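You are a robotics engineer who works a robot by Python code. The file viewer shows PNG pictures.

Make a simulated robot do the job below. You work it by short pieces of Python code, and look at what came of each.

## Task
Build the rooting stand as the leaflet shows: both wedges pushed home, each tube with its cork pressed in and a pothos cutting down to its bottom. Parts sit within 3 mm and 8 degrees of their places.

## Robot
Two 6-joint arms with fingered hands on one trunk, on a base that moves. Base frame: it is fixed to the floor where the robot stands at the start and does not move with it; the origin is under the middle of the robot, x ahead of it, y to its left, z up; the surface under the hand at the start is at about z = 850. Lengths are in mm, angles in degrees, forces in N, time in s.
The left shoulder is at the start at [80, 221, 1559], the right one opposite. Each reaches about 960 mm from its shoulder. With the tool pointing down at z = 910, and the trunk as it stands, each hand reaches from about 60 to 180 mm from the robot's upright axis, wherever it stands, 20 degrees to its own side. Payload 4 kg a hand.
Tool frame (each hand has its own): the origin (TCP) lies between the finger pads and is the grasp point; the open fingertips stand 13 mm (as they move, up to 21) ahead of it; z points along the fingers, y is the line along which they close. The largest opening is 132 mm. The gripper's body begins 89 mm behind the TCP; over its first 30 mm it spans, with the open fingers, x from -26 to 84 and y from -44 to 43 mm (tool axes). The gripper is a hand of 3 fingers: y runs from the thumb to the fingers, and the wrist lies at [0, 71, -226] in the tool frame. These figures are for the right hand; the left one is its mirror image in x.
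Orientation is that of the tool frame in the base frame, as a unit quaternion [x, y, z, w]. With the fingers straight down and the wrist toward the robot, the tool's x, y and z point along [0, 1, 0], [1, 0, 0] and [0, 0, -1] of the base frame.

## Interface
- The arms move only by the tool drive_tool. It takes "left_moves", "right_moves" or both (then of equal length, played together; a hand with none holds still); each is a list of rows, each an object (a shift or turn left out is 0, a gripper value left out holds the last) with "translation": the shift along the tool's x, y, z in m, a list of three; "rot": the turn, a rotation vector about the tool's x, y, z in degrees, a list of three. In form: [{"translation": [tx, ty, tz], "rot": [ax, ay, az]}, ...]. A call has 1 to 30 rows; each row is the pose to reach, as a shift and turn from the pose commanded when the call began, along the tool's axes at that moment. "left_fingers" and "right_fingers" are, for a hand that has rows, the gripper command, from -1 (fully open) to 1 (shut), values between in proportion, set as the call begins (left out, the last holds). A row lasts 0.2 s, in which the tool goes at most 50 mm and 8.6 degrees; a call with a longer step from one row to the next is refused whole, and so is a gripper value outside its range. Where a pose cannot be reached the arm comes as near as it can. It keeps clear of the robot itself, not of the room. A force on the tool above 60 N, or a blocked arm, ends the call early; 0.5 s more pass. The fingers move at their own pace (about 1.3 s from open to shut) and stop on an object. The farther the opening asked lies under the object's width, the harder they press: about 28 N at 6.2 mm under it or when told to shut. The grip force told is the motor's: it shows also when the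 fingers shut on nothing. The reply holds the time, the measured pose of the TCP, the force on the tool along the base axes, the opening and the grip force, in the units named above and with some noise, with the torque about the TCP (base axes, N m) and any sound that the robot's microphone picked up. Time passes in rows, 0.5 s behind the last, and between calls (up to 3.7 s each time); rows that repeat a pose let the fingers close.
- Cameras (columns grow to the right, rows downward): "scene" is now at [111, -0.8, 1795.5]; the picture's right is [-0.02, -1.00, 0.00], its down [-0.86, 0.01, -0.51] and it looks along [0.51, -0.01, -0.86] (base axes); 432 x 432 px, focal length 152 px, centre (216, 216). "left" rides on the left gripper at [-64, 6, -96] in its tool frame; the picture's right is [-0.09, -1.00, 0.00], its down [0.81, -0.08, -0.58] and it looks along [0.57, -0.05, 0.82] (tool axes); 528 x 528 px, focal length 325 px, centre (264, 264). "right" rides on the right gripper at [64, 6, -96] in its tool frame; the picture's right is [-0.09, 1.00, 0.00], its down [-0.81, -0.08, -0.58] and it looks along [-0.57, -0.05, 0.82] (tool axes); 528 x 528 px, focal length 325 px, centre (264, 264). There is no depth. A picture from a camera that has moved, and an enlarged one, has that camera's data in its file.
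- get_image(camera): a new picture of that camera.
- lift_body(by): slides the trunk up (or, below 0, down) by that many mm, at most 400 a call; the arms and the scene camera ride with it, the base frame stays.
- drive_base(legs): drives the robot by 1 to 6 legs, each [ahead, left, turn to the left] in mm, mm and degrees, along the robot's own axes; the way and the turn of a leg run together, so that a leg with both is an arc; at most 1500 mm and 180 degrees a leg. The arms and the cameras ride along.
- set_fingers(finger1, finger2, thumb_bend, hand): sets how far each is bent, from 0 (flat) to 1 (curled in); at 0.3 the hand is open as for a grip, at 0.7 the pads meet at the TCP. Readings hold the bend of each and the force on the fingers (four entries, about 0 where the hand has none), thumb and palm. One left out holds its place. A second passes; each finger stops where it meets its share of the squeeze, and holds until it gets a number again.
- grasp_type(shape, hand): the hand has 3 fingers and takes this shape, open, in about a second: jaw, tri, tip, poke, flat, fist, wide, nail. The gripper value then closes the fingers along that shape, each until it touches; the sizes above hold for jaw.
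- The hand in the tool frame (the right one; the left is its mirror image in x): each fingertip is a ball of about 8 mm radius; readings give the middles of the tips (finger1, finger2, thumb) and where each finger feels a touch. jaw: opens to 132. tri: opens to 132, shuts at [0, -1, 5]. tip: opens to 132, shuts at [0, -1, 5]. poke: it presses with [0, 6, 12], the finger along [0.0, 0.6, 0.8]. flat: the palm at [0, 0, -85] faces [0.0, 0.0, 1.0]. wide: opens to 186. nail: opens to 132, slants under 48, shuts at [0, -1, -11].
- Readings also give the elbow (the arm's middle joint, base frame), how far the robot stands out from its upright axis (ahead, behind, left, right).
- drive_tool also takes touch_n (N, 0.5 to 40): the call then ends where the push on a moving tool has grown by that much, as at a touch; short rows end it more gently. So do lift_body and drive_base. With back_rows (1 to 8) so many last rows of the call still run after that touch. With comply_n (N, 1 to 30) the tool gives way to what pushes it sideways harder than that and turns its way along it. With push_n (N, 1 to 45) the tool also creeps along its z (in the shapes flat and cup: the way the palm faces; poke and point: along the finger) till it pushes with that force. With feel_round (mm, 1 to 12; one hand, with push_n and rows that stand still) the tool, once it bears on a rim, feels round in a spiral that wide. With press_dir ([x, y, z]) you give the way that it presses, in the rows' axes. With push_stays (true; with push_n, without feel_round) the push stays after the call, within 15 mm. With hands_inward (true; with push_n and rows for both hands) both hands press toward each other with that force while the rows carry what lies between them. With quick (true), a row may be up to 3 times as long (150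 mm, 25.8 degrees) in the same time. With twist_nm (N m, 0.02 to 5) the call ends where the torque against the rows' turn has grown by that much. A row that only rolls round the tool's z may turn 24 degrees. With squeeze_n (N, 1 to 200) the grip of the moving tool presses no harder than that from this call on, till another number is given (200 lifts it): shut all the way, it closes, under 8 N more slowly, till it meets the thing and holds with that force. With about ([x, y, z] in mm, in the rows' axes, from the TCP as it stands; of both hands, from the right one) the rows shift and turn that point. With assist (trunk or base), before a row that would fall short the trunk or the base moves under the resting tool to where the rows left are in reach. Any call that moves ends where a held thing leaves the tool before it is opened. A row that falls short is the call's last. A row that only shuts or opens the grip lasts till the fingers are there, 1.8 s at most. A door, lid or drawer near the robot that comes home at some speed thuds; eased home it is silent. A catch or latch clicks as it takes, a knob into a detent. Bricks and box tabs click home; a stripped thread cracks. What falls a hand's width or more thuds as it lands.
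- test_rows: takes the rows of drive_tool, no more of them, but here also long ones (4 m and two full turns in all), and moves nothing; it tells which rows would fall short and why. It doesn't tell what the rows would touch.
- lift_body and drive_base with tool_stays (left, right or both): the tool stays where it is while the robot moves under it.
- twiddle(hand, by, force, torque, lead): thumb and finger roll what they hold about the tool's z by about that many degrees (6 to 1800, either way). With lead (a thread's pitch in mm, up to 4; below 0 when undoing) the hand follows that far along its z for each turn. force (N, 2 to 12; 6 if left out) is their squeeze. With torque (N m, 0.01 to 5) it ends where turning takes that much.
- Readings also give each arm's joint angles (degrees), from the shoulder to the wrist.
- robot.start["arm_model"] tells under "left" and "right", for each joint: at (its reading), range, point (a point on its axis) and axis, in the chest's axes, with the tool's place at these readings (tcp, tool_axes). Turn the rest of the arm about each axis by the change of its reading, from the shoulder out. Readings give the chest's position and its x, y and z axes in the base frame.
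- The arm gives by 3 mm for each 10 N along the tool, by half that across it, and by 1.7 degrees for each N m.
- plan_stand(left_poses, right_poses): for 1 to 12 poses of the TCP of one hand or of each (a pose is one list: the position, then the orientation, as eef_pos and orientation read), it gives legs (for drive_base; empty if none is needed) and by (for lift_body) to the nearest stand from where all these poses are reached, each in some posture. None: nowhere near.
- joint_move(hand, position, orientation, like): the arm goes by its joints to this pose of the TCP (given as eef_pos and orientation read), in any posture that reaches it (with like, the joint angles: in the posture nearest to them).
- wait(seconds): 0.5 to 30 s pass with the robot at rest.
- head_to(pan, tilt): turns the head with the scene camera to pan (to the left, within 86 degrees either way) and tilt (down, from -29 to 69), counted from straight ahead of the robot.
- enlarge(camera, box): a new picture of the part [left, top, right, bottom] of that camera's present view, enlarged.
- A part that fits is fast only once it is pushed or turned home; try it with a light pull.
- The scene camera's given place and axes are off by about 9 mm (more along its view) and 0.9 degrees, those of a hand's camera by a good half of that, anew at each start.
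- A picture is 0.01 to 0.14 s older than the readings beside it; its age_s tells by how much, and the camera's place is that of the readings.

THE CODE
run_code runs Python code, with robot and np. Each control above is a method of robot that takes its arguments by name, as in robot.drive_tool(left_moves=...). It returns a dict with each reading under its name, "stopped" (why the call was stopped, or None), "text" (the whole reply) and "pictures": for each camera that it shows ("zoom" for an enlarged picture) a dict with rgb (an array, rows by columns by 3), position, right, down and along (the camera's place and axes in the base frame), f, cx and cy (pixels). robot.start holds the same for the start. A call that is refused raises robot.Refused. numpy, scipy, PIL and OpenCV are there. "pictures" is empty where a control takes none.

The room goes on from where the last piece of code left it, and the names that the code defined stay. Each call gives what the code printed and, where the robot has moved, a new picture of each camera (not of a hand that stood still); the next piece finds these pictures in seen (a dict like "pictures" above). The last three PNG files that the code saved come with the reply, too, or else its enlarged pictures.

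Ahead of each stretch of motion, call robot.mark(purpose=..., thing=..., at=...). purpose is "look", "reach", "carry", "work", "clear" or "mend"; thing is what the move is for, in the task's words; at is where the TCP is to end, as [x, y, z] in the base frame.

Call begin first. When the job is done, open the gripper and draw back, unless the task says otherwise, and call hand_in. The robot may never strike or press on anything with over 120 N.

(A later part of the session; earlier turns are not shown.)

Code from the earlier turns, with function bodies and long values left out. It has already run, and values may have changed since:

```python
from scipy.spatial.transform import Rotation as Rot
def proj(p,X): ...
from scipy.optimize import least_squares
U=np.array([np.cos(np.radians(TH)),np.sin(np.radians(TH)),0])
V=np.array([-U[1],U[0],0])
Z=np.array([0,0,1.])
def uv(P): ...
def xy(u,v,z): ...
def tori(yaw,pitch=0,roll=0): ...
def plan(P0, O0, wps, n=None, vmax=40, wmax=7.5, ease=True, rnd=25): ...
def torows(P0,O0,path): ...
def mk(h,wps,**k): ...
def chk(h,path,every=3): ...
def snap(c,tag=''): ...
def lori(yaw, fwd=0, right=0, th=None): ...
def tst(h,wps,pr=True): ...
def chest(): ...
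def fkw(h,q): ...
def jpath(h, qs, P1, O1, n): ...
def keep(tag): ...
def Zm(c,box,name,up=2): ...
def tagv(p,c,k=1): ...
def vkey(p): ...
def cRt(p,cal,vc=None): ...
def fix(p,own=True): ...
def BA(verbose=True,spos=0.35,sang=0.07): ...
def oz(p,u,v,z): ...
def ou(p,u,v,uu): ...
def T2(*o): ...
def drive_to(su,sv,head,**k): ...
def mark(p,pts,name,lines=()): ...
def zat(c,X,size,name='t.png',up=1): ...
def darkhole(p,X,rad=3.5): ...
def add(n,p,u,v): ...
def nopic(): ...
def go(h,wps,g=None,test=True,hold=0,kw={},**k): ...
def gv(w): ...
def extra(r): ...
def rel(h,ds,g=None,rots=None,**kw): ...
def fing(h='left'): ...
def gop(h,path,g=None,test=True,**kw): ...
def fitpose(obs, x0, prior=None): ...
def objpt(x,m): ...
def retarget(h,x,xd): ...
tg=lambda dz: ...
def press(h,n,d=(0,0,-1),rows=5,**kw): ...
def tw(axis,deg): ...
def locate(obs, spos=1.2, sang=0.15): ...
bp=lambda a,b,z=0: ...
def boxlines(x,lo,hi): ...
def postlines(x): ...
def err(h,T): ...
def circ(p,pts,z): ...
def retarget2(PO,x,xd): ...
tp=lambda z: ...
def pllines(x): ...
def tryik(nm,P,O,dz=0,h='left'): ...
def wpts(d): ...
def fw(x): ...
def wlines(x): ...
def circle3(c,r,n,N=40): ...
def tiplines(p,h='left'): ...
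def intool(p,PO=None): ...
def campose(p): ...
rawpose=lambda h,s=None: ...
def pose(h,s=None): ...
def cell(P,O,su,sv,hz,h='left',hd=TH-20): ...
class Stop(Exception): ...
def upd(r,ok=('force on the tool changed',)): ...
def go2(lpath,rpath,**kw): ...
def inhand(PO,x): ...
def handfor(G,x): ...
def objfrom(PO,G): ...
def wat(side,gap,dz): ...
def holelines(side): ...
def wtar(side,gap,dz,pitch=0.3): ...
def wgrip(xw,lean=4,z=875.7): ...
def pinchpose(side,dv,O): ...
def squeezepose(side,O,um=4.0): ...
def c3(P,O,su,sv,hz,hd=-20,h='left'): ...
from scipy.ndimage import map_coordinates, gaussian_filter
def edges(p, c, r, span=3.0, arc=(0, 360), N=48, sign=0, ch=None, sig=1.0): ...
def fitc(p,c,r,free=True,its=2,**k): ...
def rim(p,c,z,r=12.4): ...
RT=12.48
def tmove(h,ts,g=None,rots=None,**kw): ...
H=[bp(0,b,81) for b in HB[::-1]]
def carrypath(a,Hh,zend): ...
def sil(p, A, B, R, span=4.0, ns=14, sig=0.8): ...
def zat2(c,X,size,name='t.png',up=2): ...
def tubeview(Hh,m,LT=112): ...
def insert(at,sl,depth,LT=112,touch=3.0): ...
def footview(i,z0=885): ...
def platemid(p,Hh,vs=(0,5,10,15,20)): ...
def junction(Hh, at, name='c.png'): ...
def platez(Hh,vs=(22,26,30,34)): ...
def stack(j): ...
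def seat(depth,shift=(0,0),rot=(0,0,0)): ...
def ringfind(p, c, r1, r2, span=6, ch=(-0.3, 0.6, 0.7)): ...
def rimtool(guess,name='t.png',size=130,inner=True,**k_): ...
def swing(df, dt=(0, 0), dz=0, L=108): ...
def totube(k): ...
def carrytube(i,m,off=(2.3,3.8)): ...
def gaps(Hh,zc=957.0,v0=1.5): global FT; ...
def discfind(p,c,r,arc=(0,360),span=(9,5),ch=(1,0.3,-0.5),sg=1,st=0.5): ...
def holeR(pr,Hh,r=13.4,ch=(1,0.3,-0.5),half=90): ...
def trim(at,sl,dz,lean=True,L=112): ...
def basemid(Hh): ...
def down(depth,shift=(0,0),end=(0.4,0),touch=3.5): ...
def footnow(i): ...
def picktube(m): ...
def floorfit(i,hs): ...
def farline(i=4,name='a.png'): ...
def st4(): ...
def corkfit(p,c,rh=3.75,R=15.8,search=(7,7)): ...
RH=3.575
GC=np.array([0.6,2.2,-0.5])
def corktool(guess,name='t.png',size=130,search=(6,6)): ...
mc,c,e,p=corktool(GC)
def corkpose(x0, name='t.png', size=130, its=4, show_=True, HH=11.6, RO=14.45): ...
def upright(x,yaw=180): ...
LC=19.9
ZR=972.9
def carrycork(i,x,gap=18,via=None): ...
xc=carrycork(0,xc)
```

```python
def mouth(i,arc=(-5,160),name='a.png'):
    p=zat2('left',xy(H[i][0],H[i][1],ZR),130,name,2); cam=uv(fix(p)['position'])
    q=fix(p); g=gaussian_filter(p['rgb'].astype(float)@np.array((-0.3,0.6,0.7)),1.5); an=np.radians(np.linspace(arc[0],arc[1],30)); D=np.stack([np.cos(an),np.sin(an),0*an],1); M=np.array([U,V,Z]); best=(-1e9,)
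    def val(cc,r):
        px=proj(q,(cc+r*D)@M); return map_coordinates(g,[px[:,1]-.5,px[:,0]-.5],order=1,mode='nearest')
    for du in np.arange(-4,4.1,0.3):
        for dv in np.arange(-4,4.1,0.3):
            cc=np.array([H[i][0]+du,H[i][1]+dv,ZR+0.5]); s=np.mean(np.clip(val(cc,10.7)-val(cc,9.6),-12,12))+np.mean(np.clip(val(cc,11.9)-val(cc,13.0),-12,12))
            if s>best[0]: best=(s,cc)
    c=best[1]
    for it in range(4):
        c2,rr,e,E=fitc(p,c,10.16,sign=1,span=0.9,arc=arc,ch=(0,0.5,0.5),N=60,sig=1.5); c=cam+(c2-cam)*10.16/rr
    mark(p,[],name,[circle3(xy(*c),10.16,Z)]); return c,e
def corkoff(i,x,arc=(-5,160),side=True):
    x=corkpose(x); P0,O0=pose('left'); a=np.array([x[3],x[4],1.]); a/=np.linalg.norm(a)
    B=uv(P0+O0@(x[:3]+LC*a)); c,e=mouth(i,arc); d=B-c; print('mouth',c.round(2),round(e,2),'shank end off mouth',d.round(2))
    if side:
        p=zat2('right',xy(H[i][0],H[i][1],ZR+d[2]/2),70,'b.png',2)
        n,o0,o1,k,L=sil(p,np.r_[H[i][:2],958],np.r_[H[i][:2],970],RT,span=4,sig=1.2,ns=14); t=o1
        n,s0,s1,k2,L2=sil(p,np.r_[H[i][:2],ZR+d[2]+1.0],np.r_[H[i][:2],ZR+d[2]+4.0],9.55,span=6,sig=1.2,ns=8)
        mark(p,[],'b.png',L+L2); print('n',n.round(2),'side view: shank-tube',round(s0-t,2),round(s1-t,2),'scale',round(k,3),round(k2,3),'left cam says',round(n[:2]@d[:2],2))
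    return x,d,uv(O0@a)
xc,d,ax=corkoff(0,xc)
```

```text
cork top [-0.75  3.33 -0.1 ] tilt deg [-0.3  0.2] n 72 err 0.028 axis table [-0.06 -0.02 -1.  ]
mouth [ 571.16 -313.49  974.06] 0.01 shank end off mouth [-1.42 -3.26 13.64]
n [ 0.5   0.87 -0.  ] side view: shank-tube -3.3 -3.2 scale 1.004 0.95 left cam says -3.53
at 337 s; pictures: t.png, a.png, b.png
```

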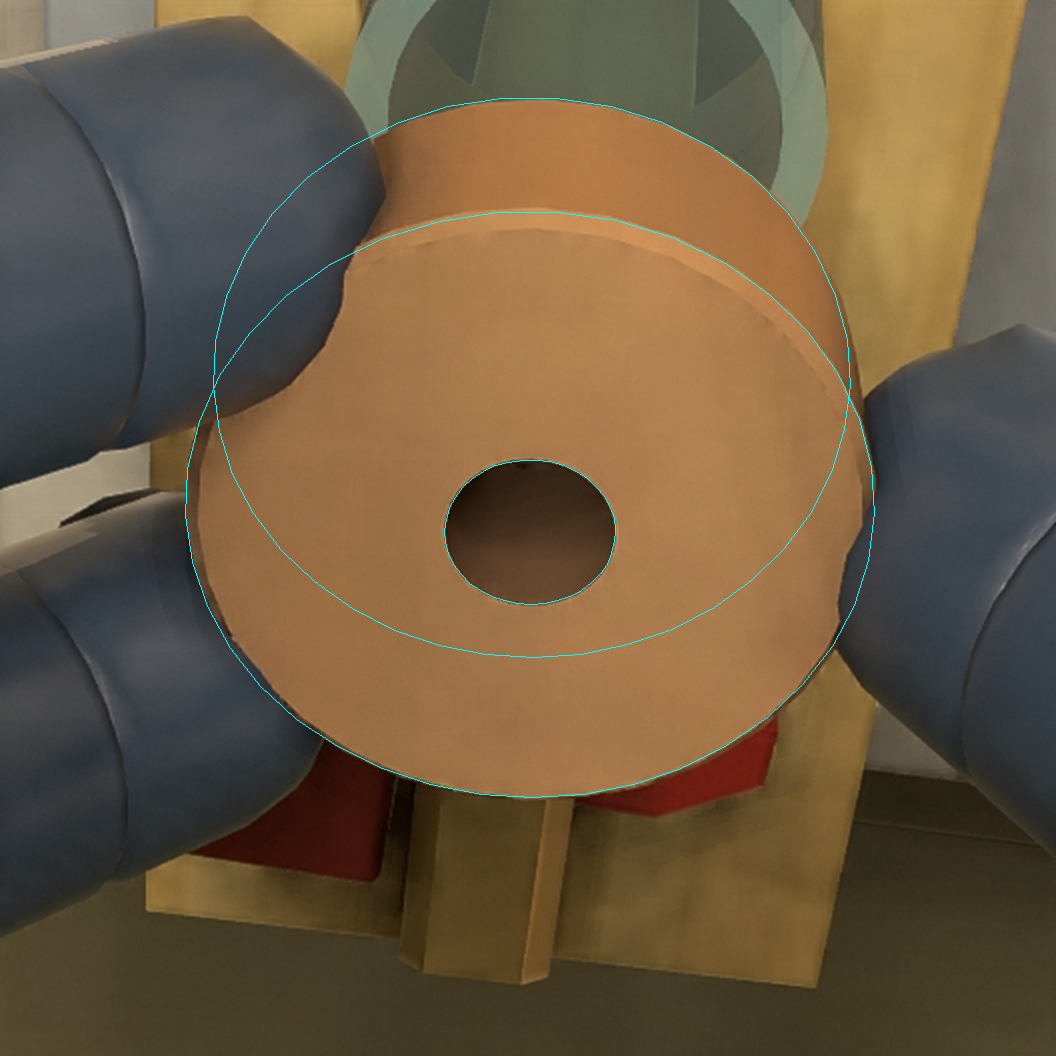

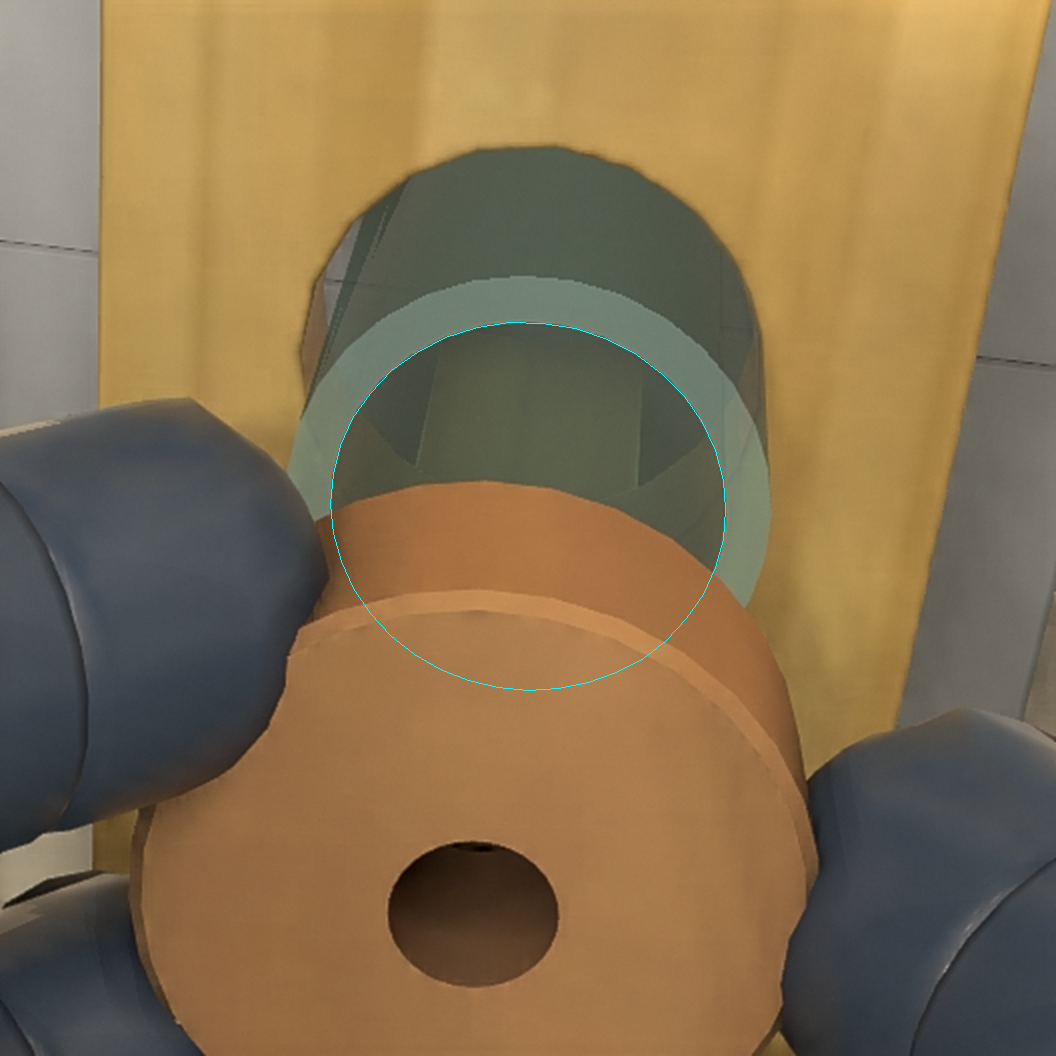

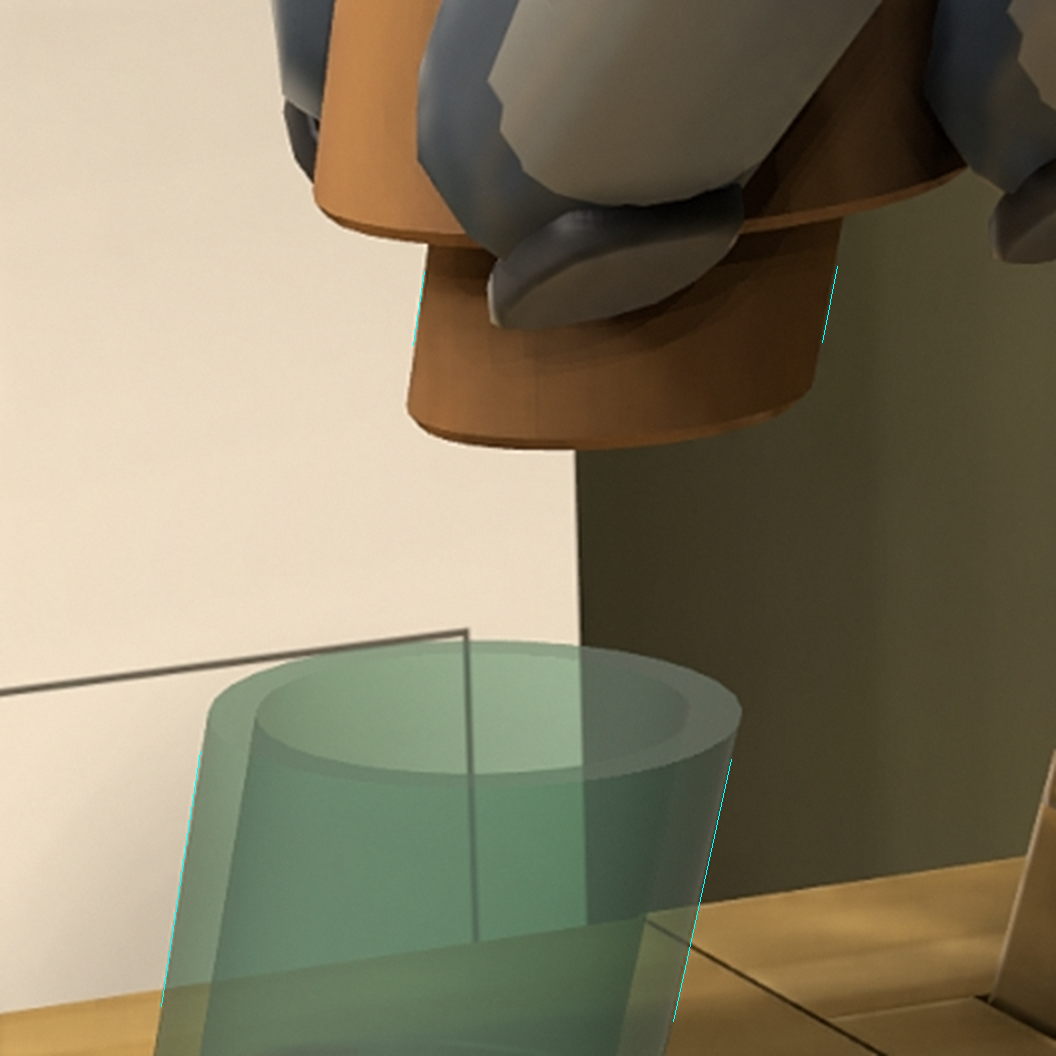

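```python
def corkmove(x,dB,straight=1.0,ks=((0.6,0.3),(0.95,0.65),(1,1)),**kw):
    P0,O0=pose('left'); a=np.array([x[3],x[4],1.]); a/=np.linalg.norm(a); b=x[:3]+LC*a; B=P0+O0@b
    rv=np.cross(O0@a,[0,0,-1.])*straight; path=[]
    for k,z in ks:
        O=Rot.from_rotvec(rv*k).as_matrix()@O0; path.append((B+xy(dB[0]*k,dB[1]*k,dB[2]*z)-O@b,O))
    return gop('left',path,test=False,**kw)
corkmove(xc,(1.3,2.9,-9.5))
xc,d,ax=corkoff(0,xc,arc=(25,130))
```

```text
t=338.4 stop=None left uvz=[ 576.22 -314.23  999.5 ] F=[-0.88 -0.22 -1.1 ] M=[-0.03  0.02  0.03] gap=21.1 grip=3.1 q=[-44.2, 39.8, 0.0, 63.1, -35.7, -83.9, -117.7] z=[ 0. -0. -1.] y=[-1.  0. -0.]
cork top [-0.69  3.4   0.05] tilt deg [0.2 0.2] n 71 err 0.031 axis table [ 0.   -0.01 -1.  ]
mouth [ 570.57 -307.02  990.91] 0.08 shank end off mouth [  2.27  -6.63 -11.37]
n [ 0.5   0.87 -0.  ] side view: shank-tube 2.6 2.7 scale 0.997 1.028 left cam says -4.6
at 338 s; pictures: scene, left, t.png, a.png, b.png
```

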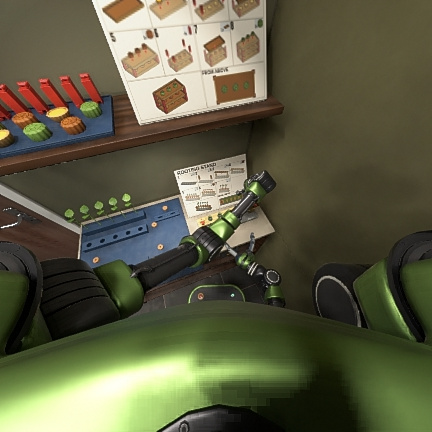

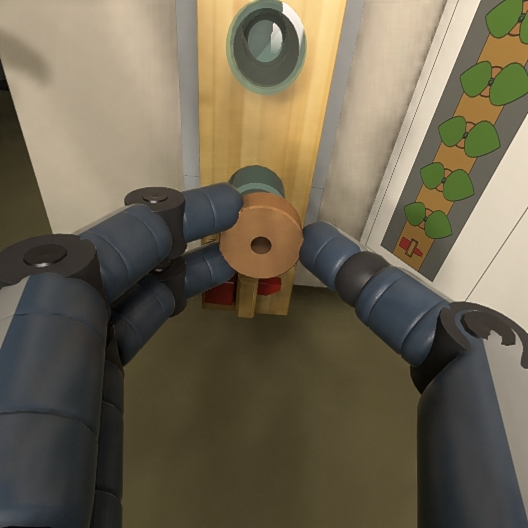

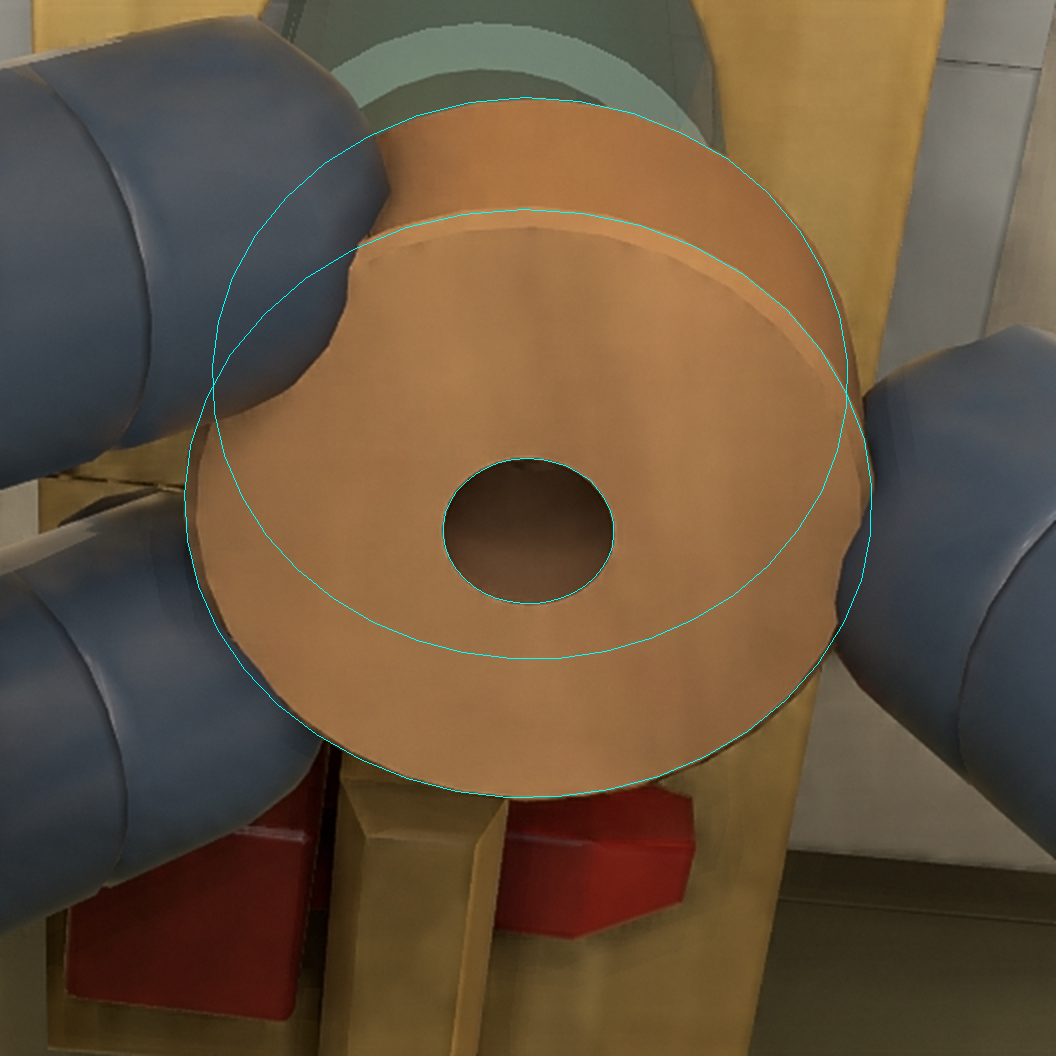

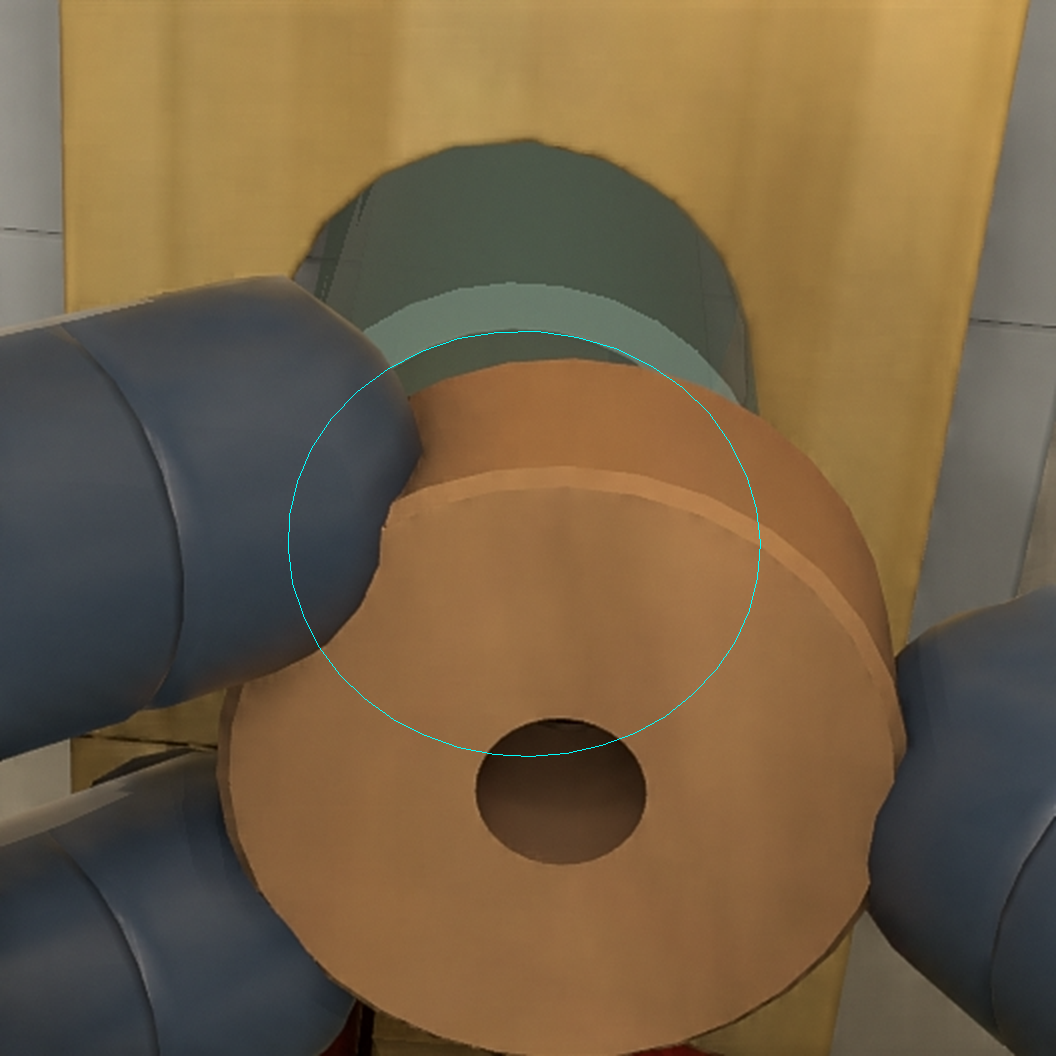

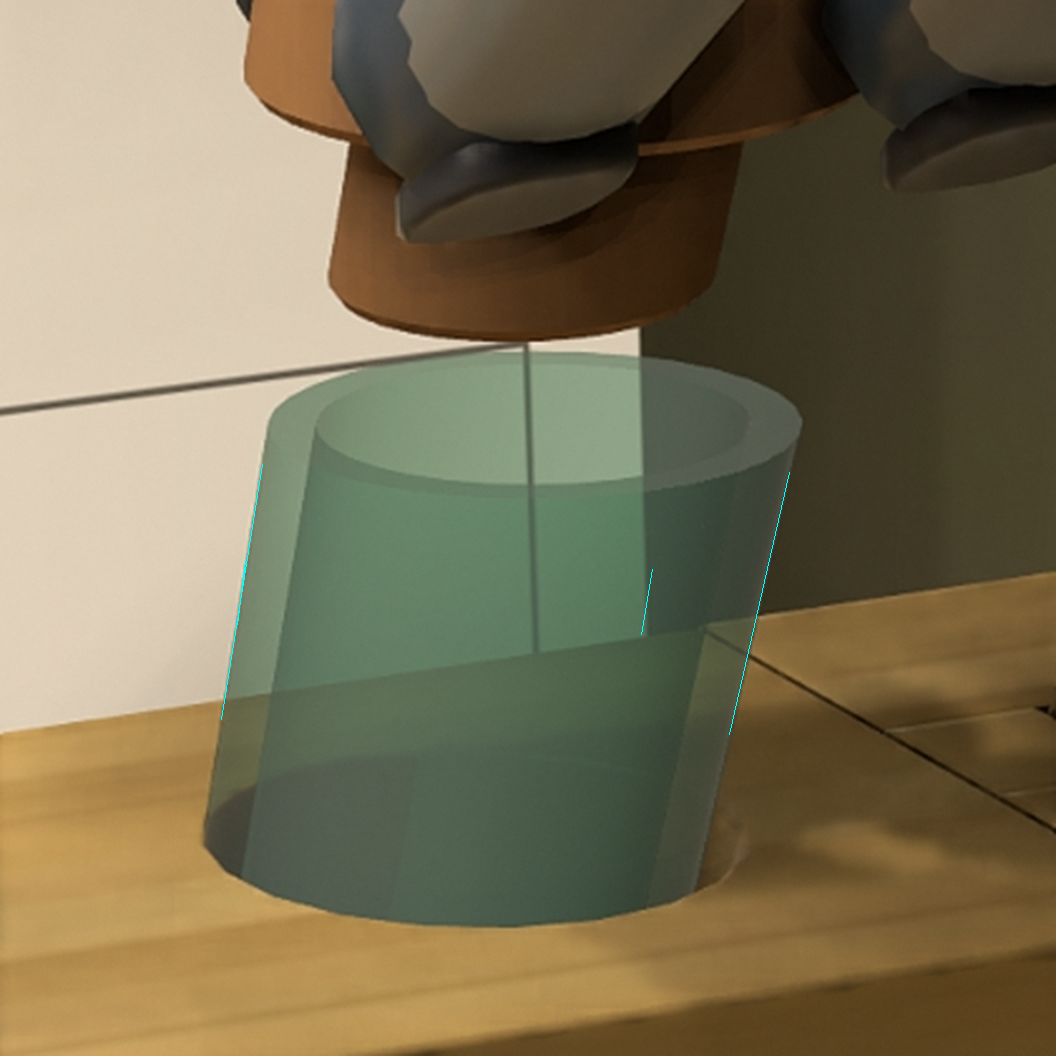

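```python
def mouth2(i,c0,arc=(45,125),name='a.png'):
    p=zat2('left',xy(H[i][0],H[i][1],ZR),130,name,2); c=np.array(c0,float)
    c=discfind(p,c,RT,arc=arc,span=(3,3),ch=(0.0,0.5,0.5),sg=-1,st=0.3)
    c,rr,e,E=fitc(p,c,RT,free=False,sign=-1,span=0.9,arc=arc,ch=(0,0.5,0.5),N=40,sig=1.5,its=3)
    mark(p,[],name,[circle3(xy(*c),RT,Z)]); return c,e
def corkoff2(i,x,c0):
    x=corkpose(x); P0,O0=pose('left'); a=np.array([x[3],x[4],1.]); a/=np.linalg.norm(a)
    B=uv(P0+O0@(x[:3]+LC*a)); c,e=mouth2(i,c0); d=B-c; print('mouth',c.round(2),round(e,2),'shank end off mouth',d.round(2))
    p=zat2('right',xy(H[i][0],H[i][1],ZR+d[2]/2),70,'b.png',2)
    n,o0,o1,k,L=sil(p,np.r_[H[i][:2],958],np.r_[H[i][:2],970],RT,span=4,sig=1.2,ns=14); t=o1
    n,s0,s1,k2,L2=sil(p,np.r_[H[i][:2],ZR+d[2]+1.5],np.r_[H[i][:2],ZR+d[2]+4.5],9.07,span=4,sig=1.2,ns=8)
    mark(p,[],'b.png',L+L2); s=(s0+s1)/2-t; print('n',n.round(2),'side view: shank-tube',round(s,2),'scale',round(k,3),round(k2,3),'left cam says',round(n[:2]@d[:2],2),'-> dv',round((s-n[0]*d[0])/n[1],2))
    return x,d,(s-n[0]*d[0])/n[1]
xc,d,dv=corkoff2(0,xc,[571.2,-313.5,974.0])
```

```text
cork top [-0.7   3.4   0.05] tilt deg [0.1 0.1] n 71 err 0.037 axis table [ 0.   -0.01 -1.  ]
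mouth [ 570.69 -313.93  974.  ] 0.02 shank end off mouth [2.18 0.3  5.54]
n [ 0.5   0.87 -0.  ] side view: shank-tube 1.8 scale 0.997 0.989 left cam says 1.34 -> dv 0.82
at 338 s; pictures: t.png, a.png, b.png
```

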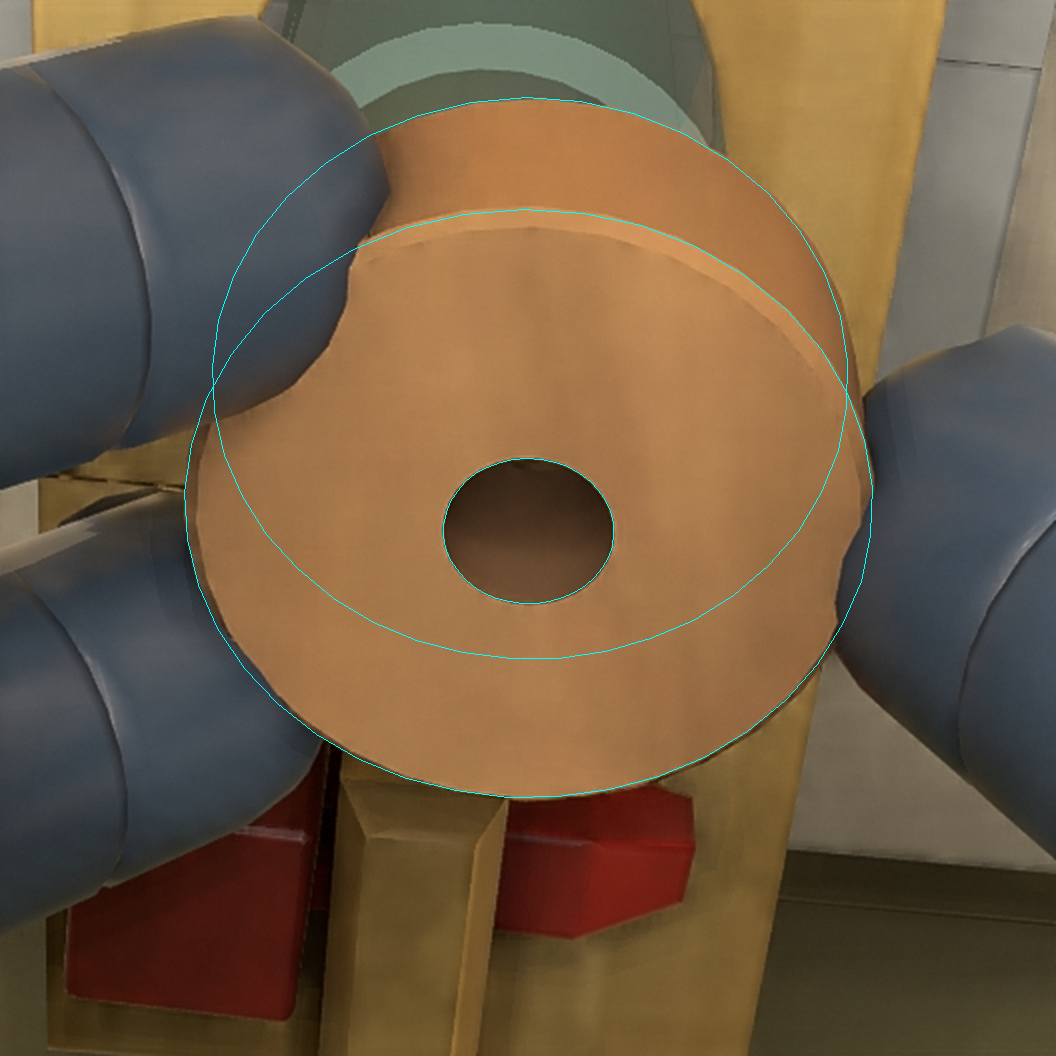

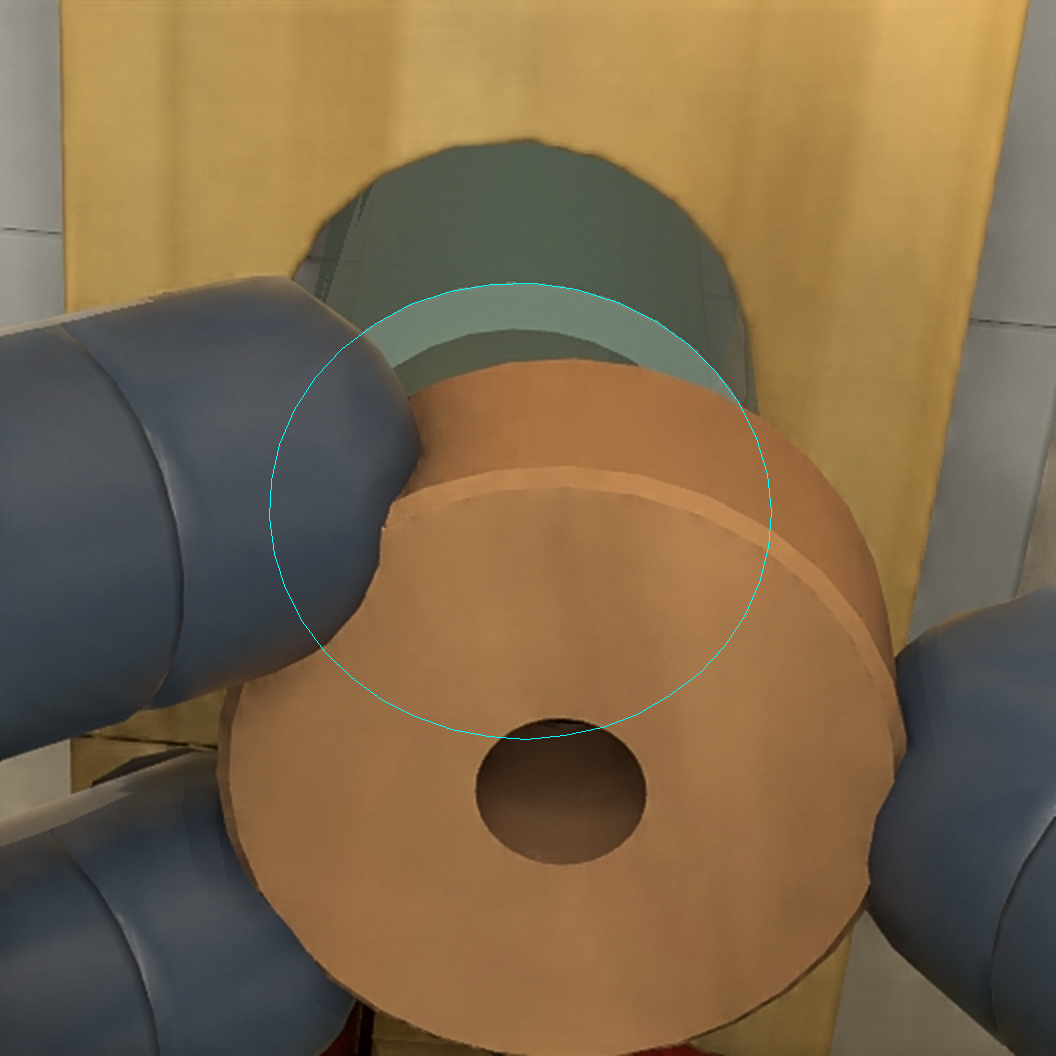

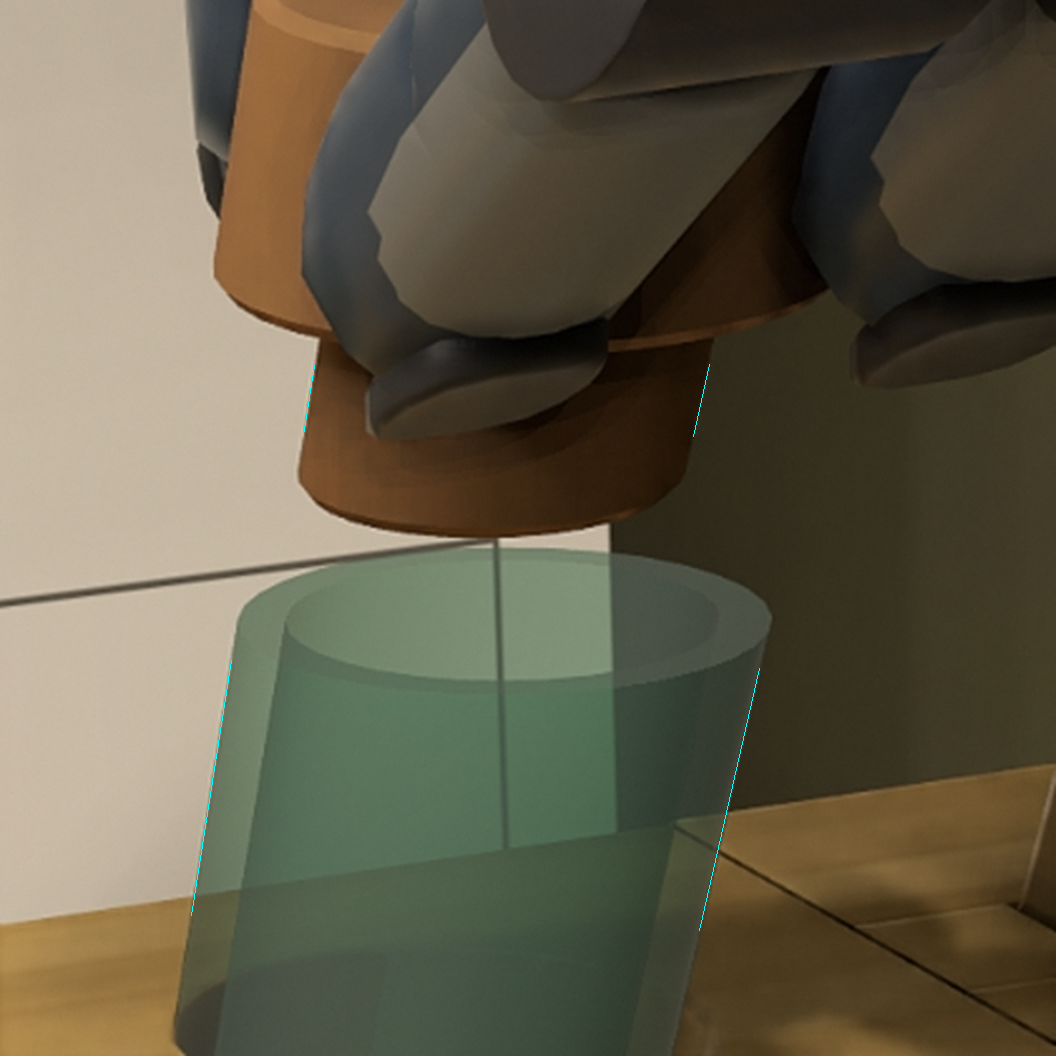

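```python
rel('left',[(-1.2,-0.6,-1.8),(-1.7,-0.8,-3.8)],touch_n=3)
xc,d,dv=corkoff2(0,xc,[571.0,-313.7,974.0])
```

```text
t=339.1 stop=None left uvz=[ 575.56 -314.53  996.88] F=[-0.09 -0.82  0.2 ] M=[ 0.   -0.03 -0.01] gap=21.1 grip=3.2 q=[-44.4, 39.7, 0.0, 62.7, -35.8, -83.6, -117.3] z=[ 0. -0. -1.] y=[-1. -0. -0.]
cork top [-0.7   3.4   0.05] tilt deg [0.2 0.3] n 72 err 0.033 axis table [-0.   -0.01 -1.  ]
mouth [ 571.4  -313.91  974.  ] 0.02 shank end off mouth [ 0.71 -0.09  2.92]
n [ 0.5   0.87 -0.  ] side view: shank-tube 0.6 scale 0.997 0.989 left cam says 0.28 -> dv 0.28
at 339 s; pictures: scene, left, t.png, a.png, b.png
```

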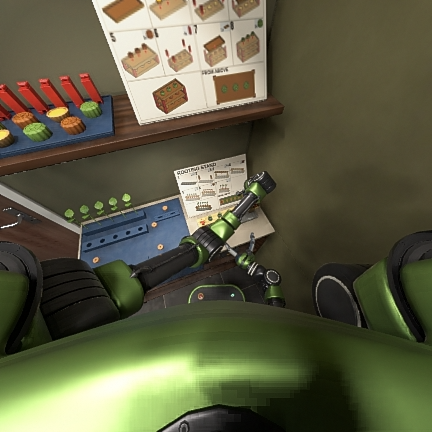

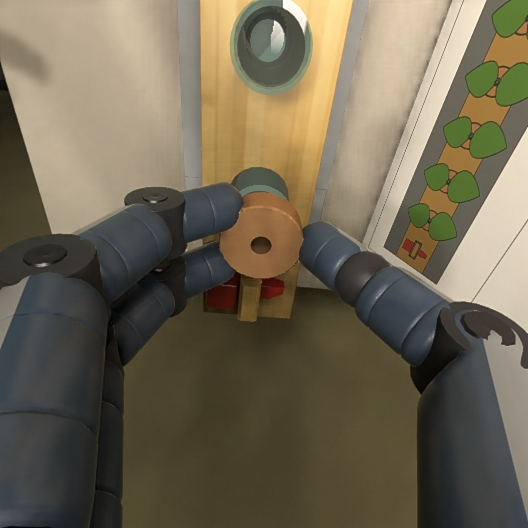

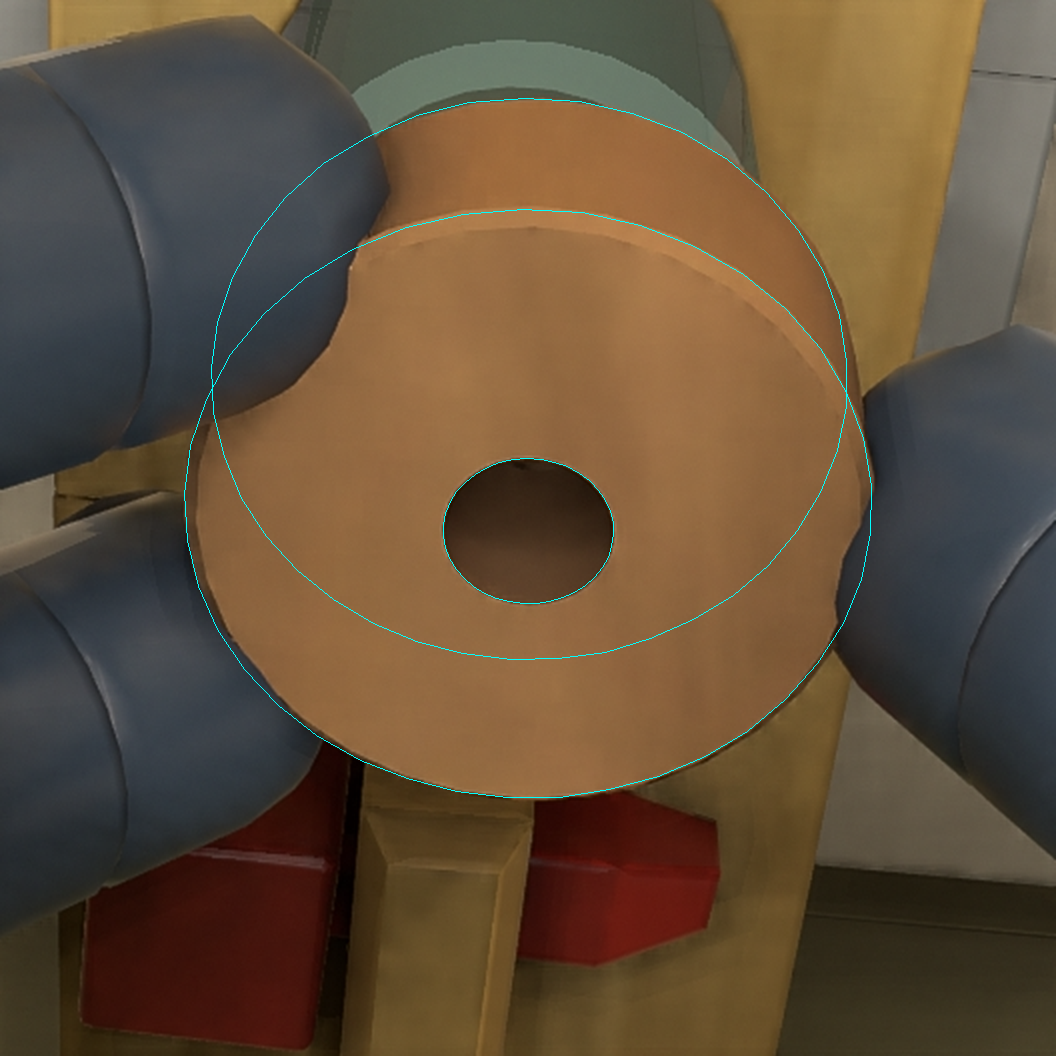

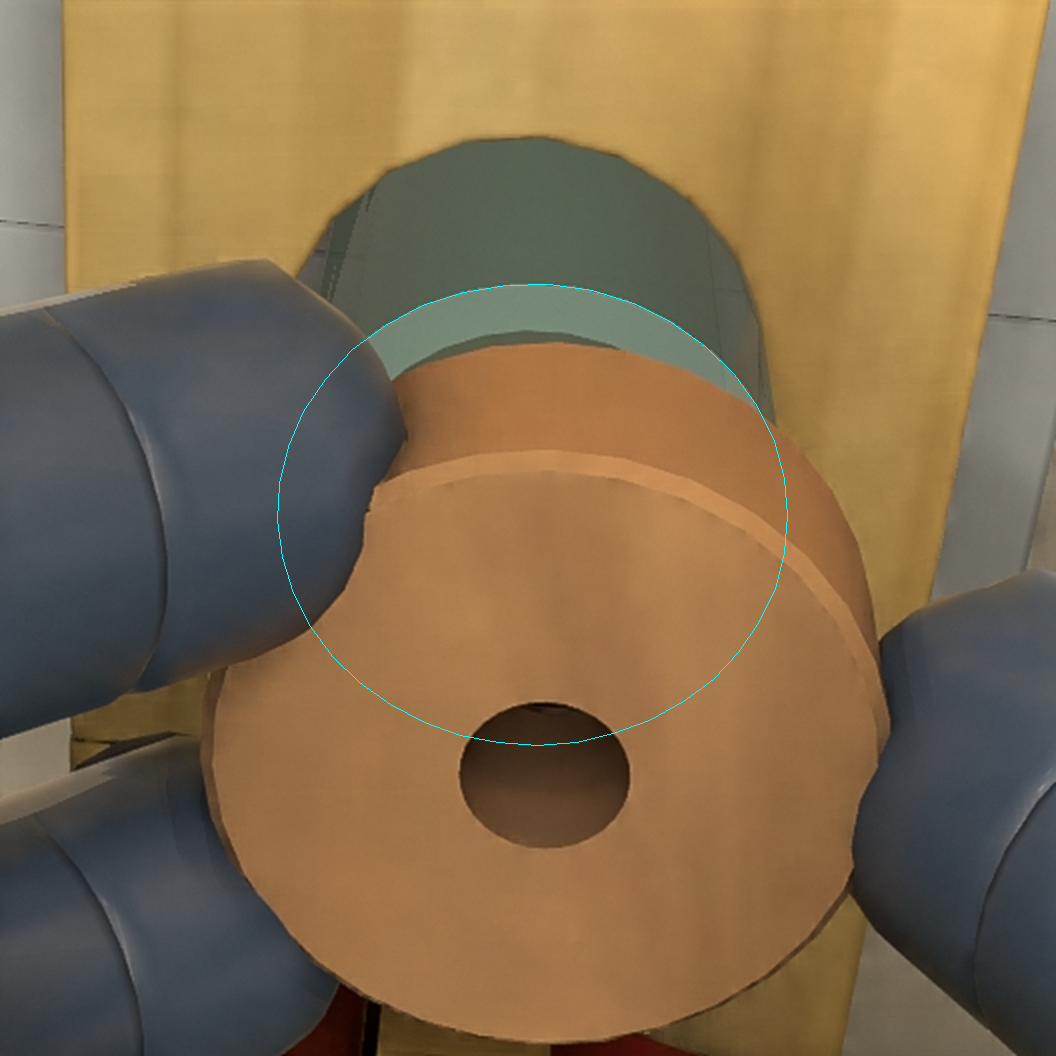

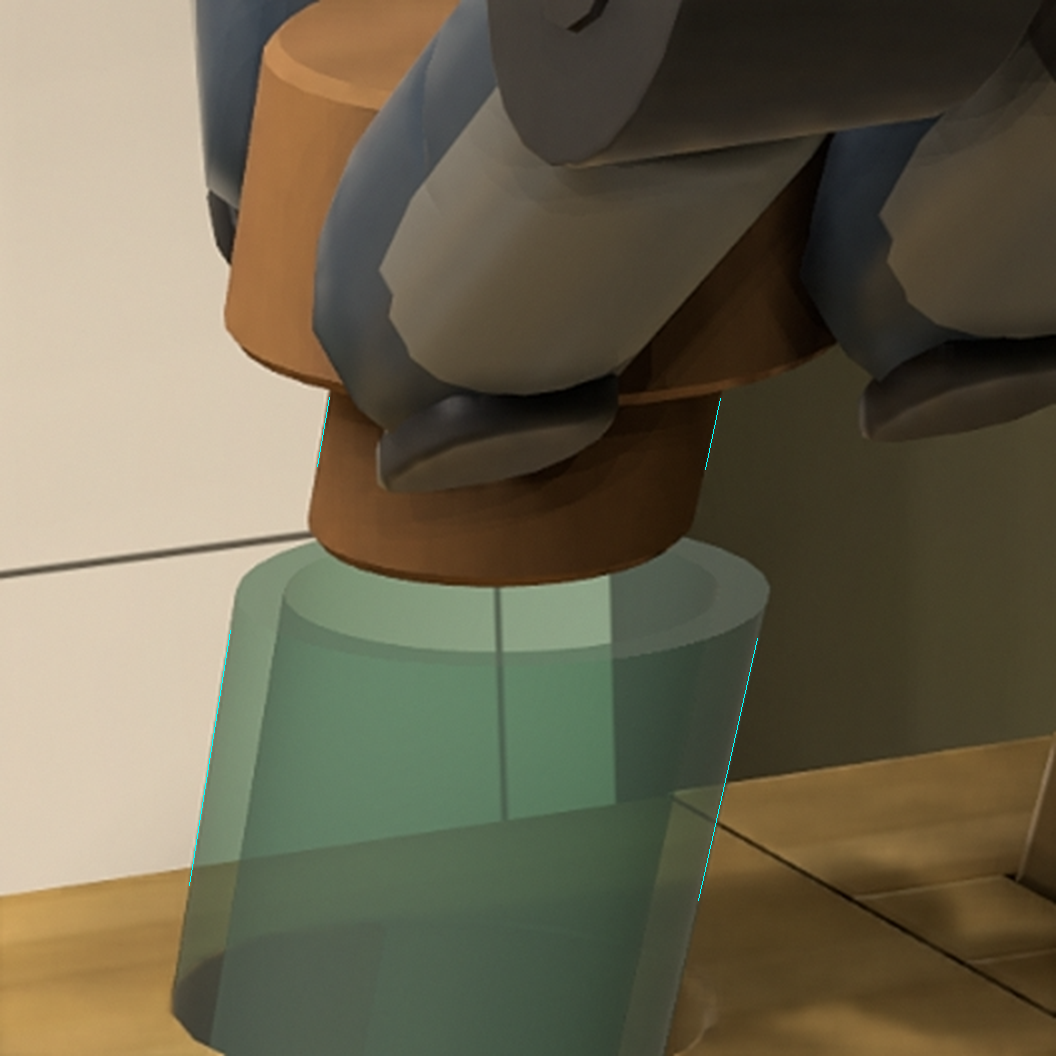

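```python
rel('left',[(-0.7,-0.4,-2),(-0.8,-0.5,-5),(-0.9,-0.6,-9),(-0.9,-0.6,-12)],touch_n=3); fing()
xc=corkpose(xc)
p=zat2('right',xy(H[0][0],H[0][1],ZR+2),70,'b.png',2)
```

```text
t=340.5 stop=None left uvz=[ 574.53 -313.87  982.56] F=[-0.28 -0.14  1.9 ] M=[-0.    0.02  0.02] gap=21.4 grip=4.8 q=[-44.4, 39.6, 0.0, 60.8, -35.9, -82.0, -116.1] z=[ 0.   -0.01 -1.  ] y=[-1. -0. -0.]
  > heard: snap
[[-11.9, 17.6, 4.7], [12.6, 17.7, 4.9], [0.1, -18.2, 4.6]] [0.7, 2.6, 0.0, 0.0, 2.2, 0.0] {'left_touch': [[-9.0, 14.9, 5.2], [8.0, 13.1, 5.6], [-1.0, -11.0, 3.4]]}
cork top [-0.9   3.53 -1.45] tilt deg [-0.7  1.2] n 72 err 0.033 axis table [-0.02  0.01 -1.  ]
at 341 s; pictures: scene, left, t.png, b.png
```

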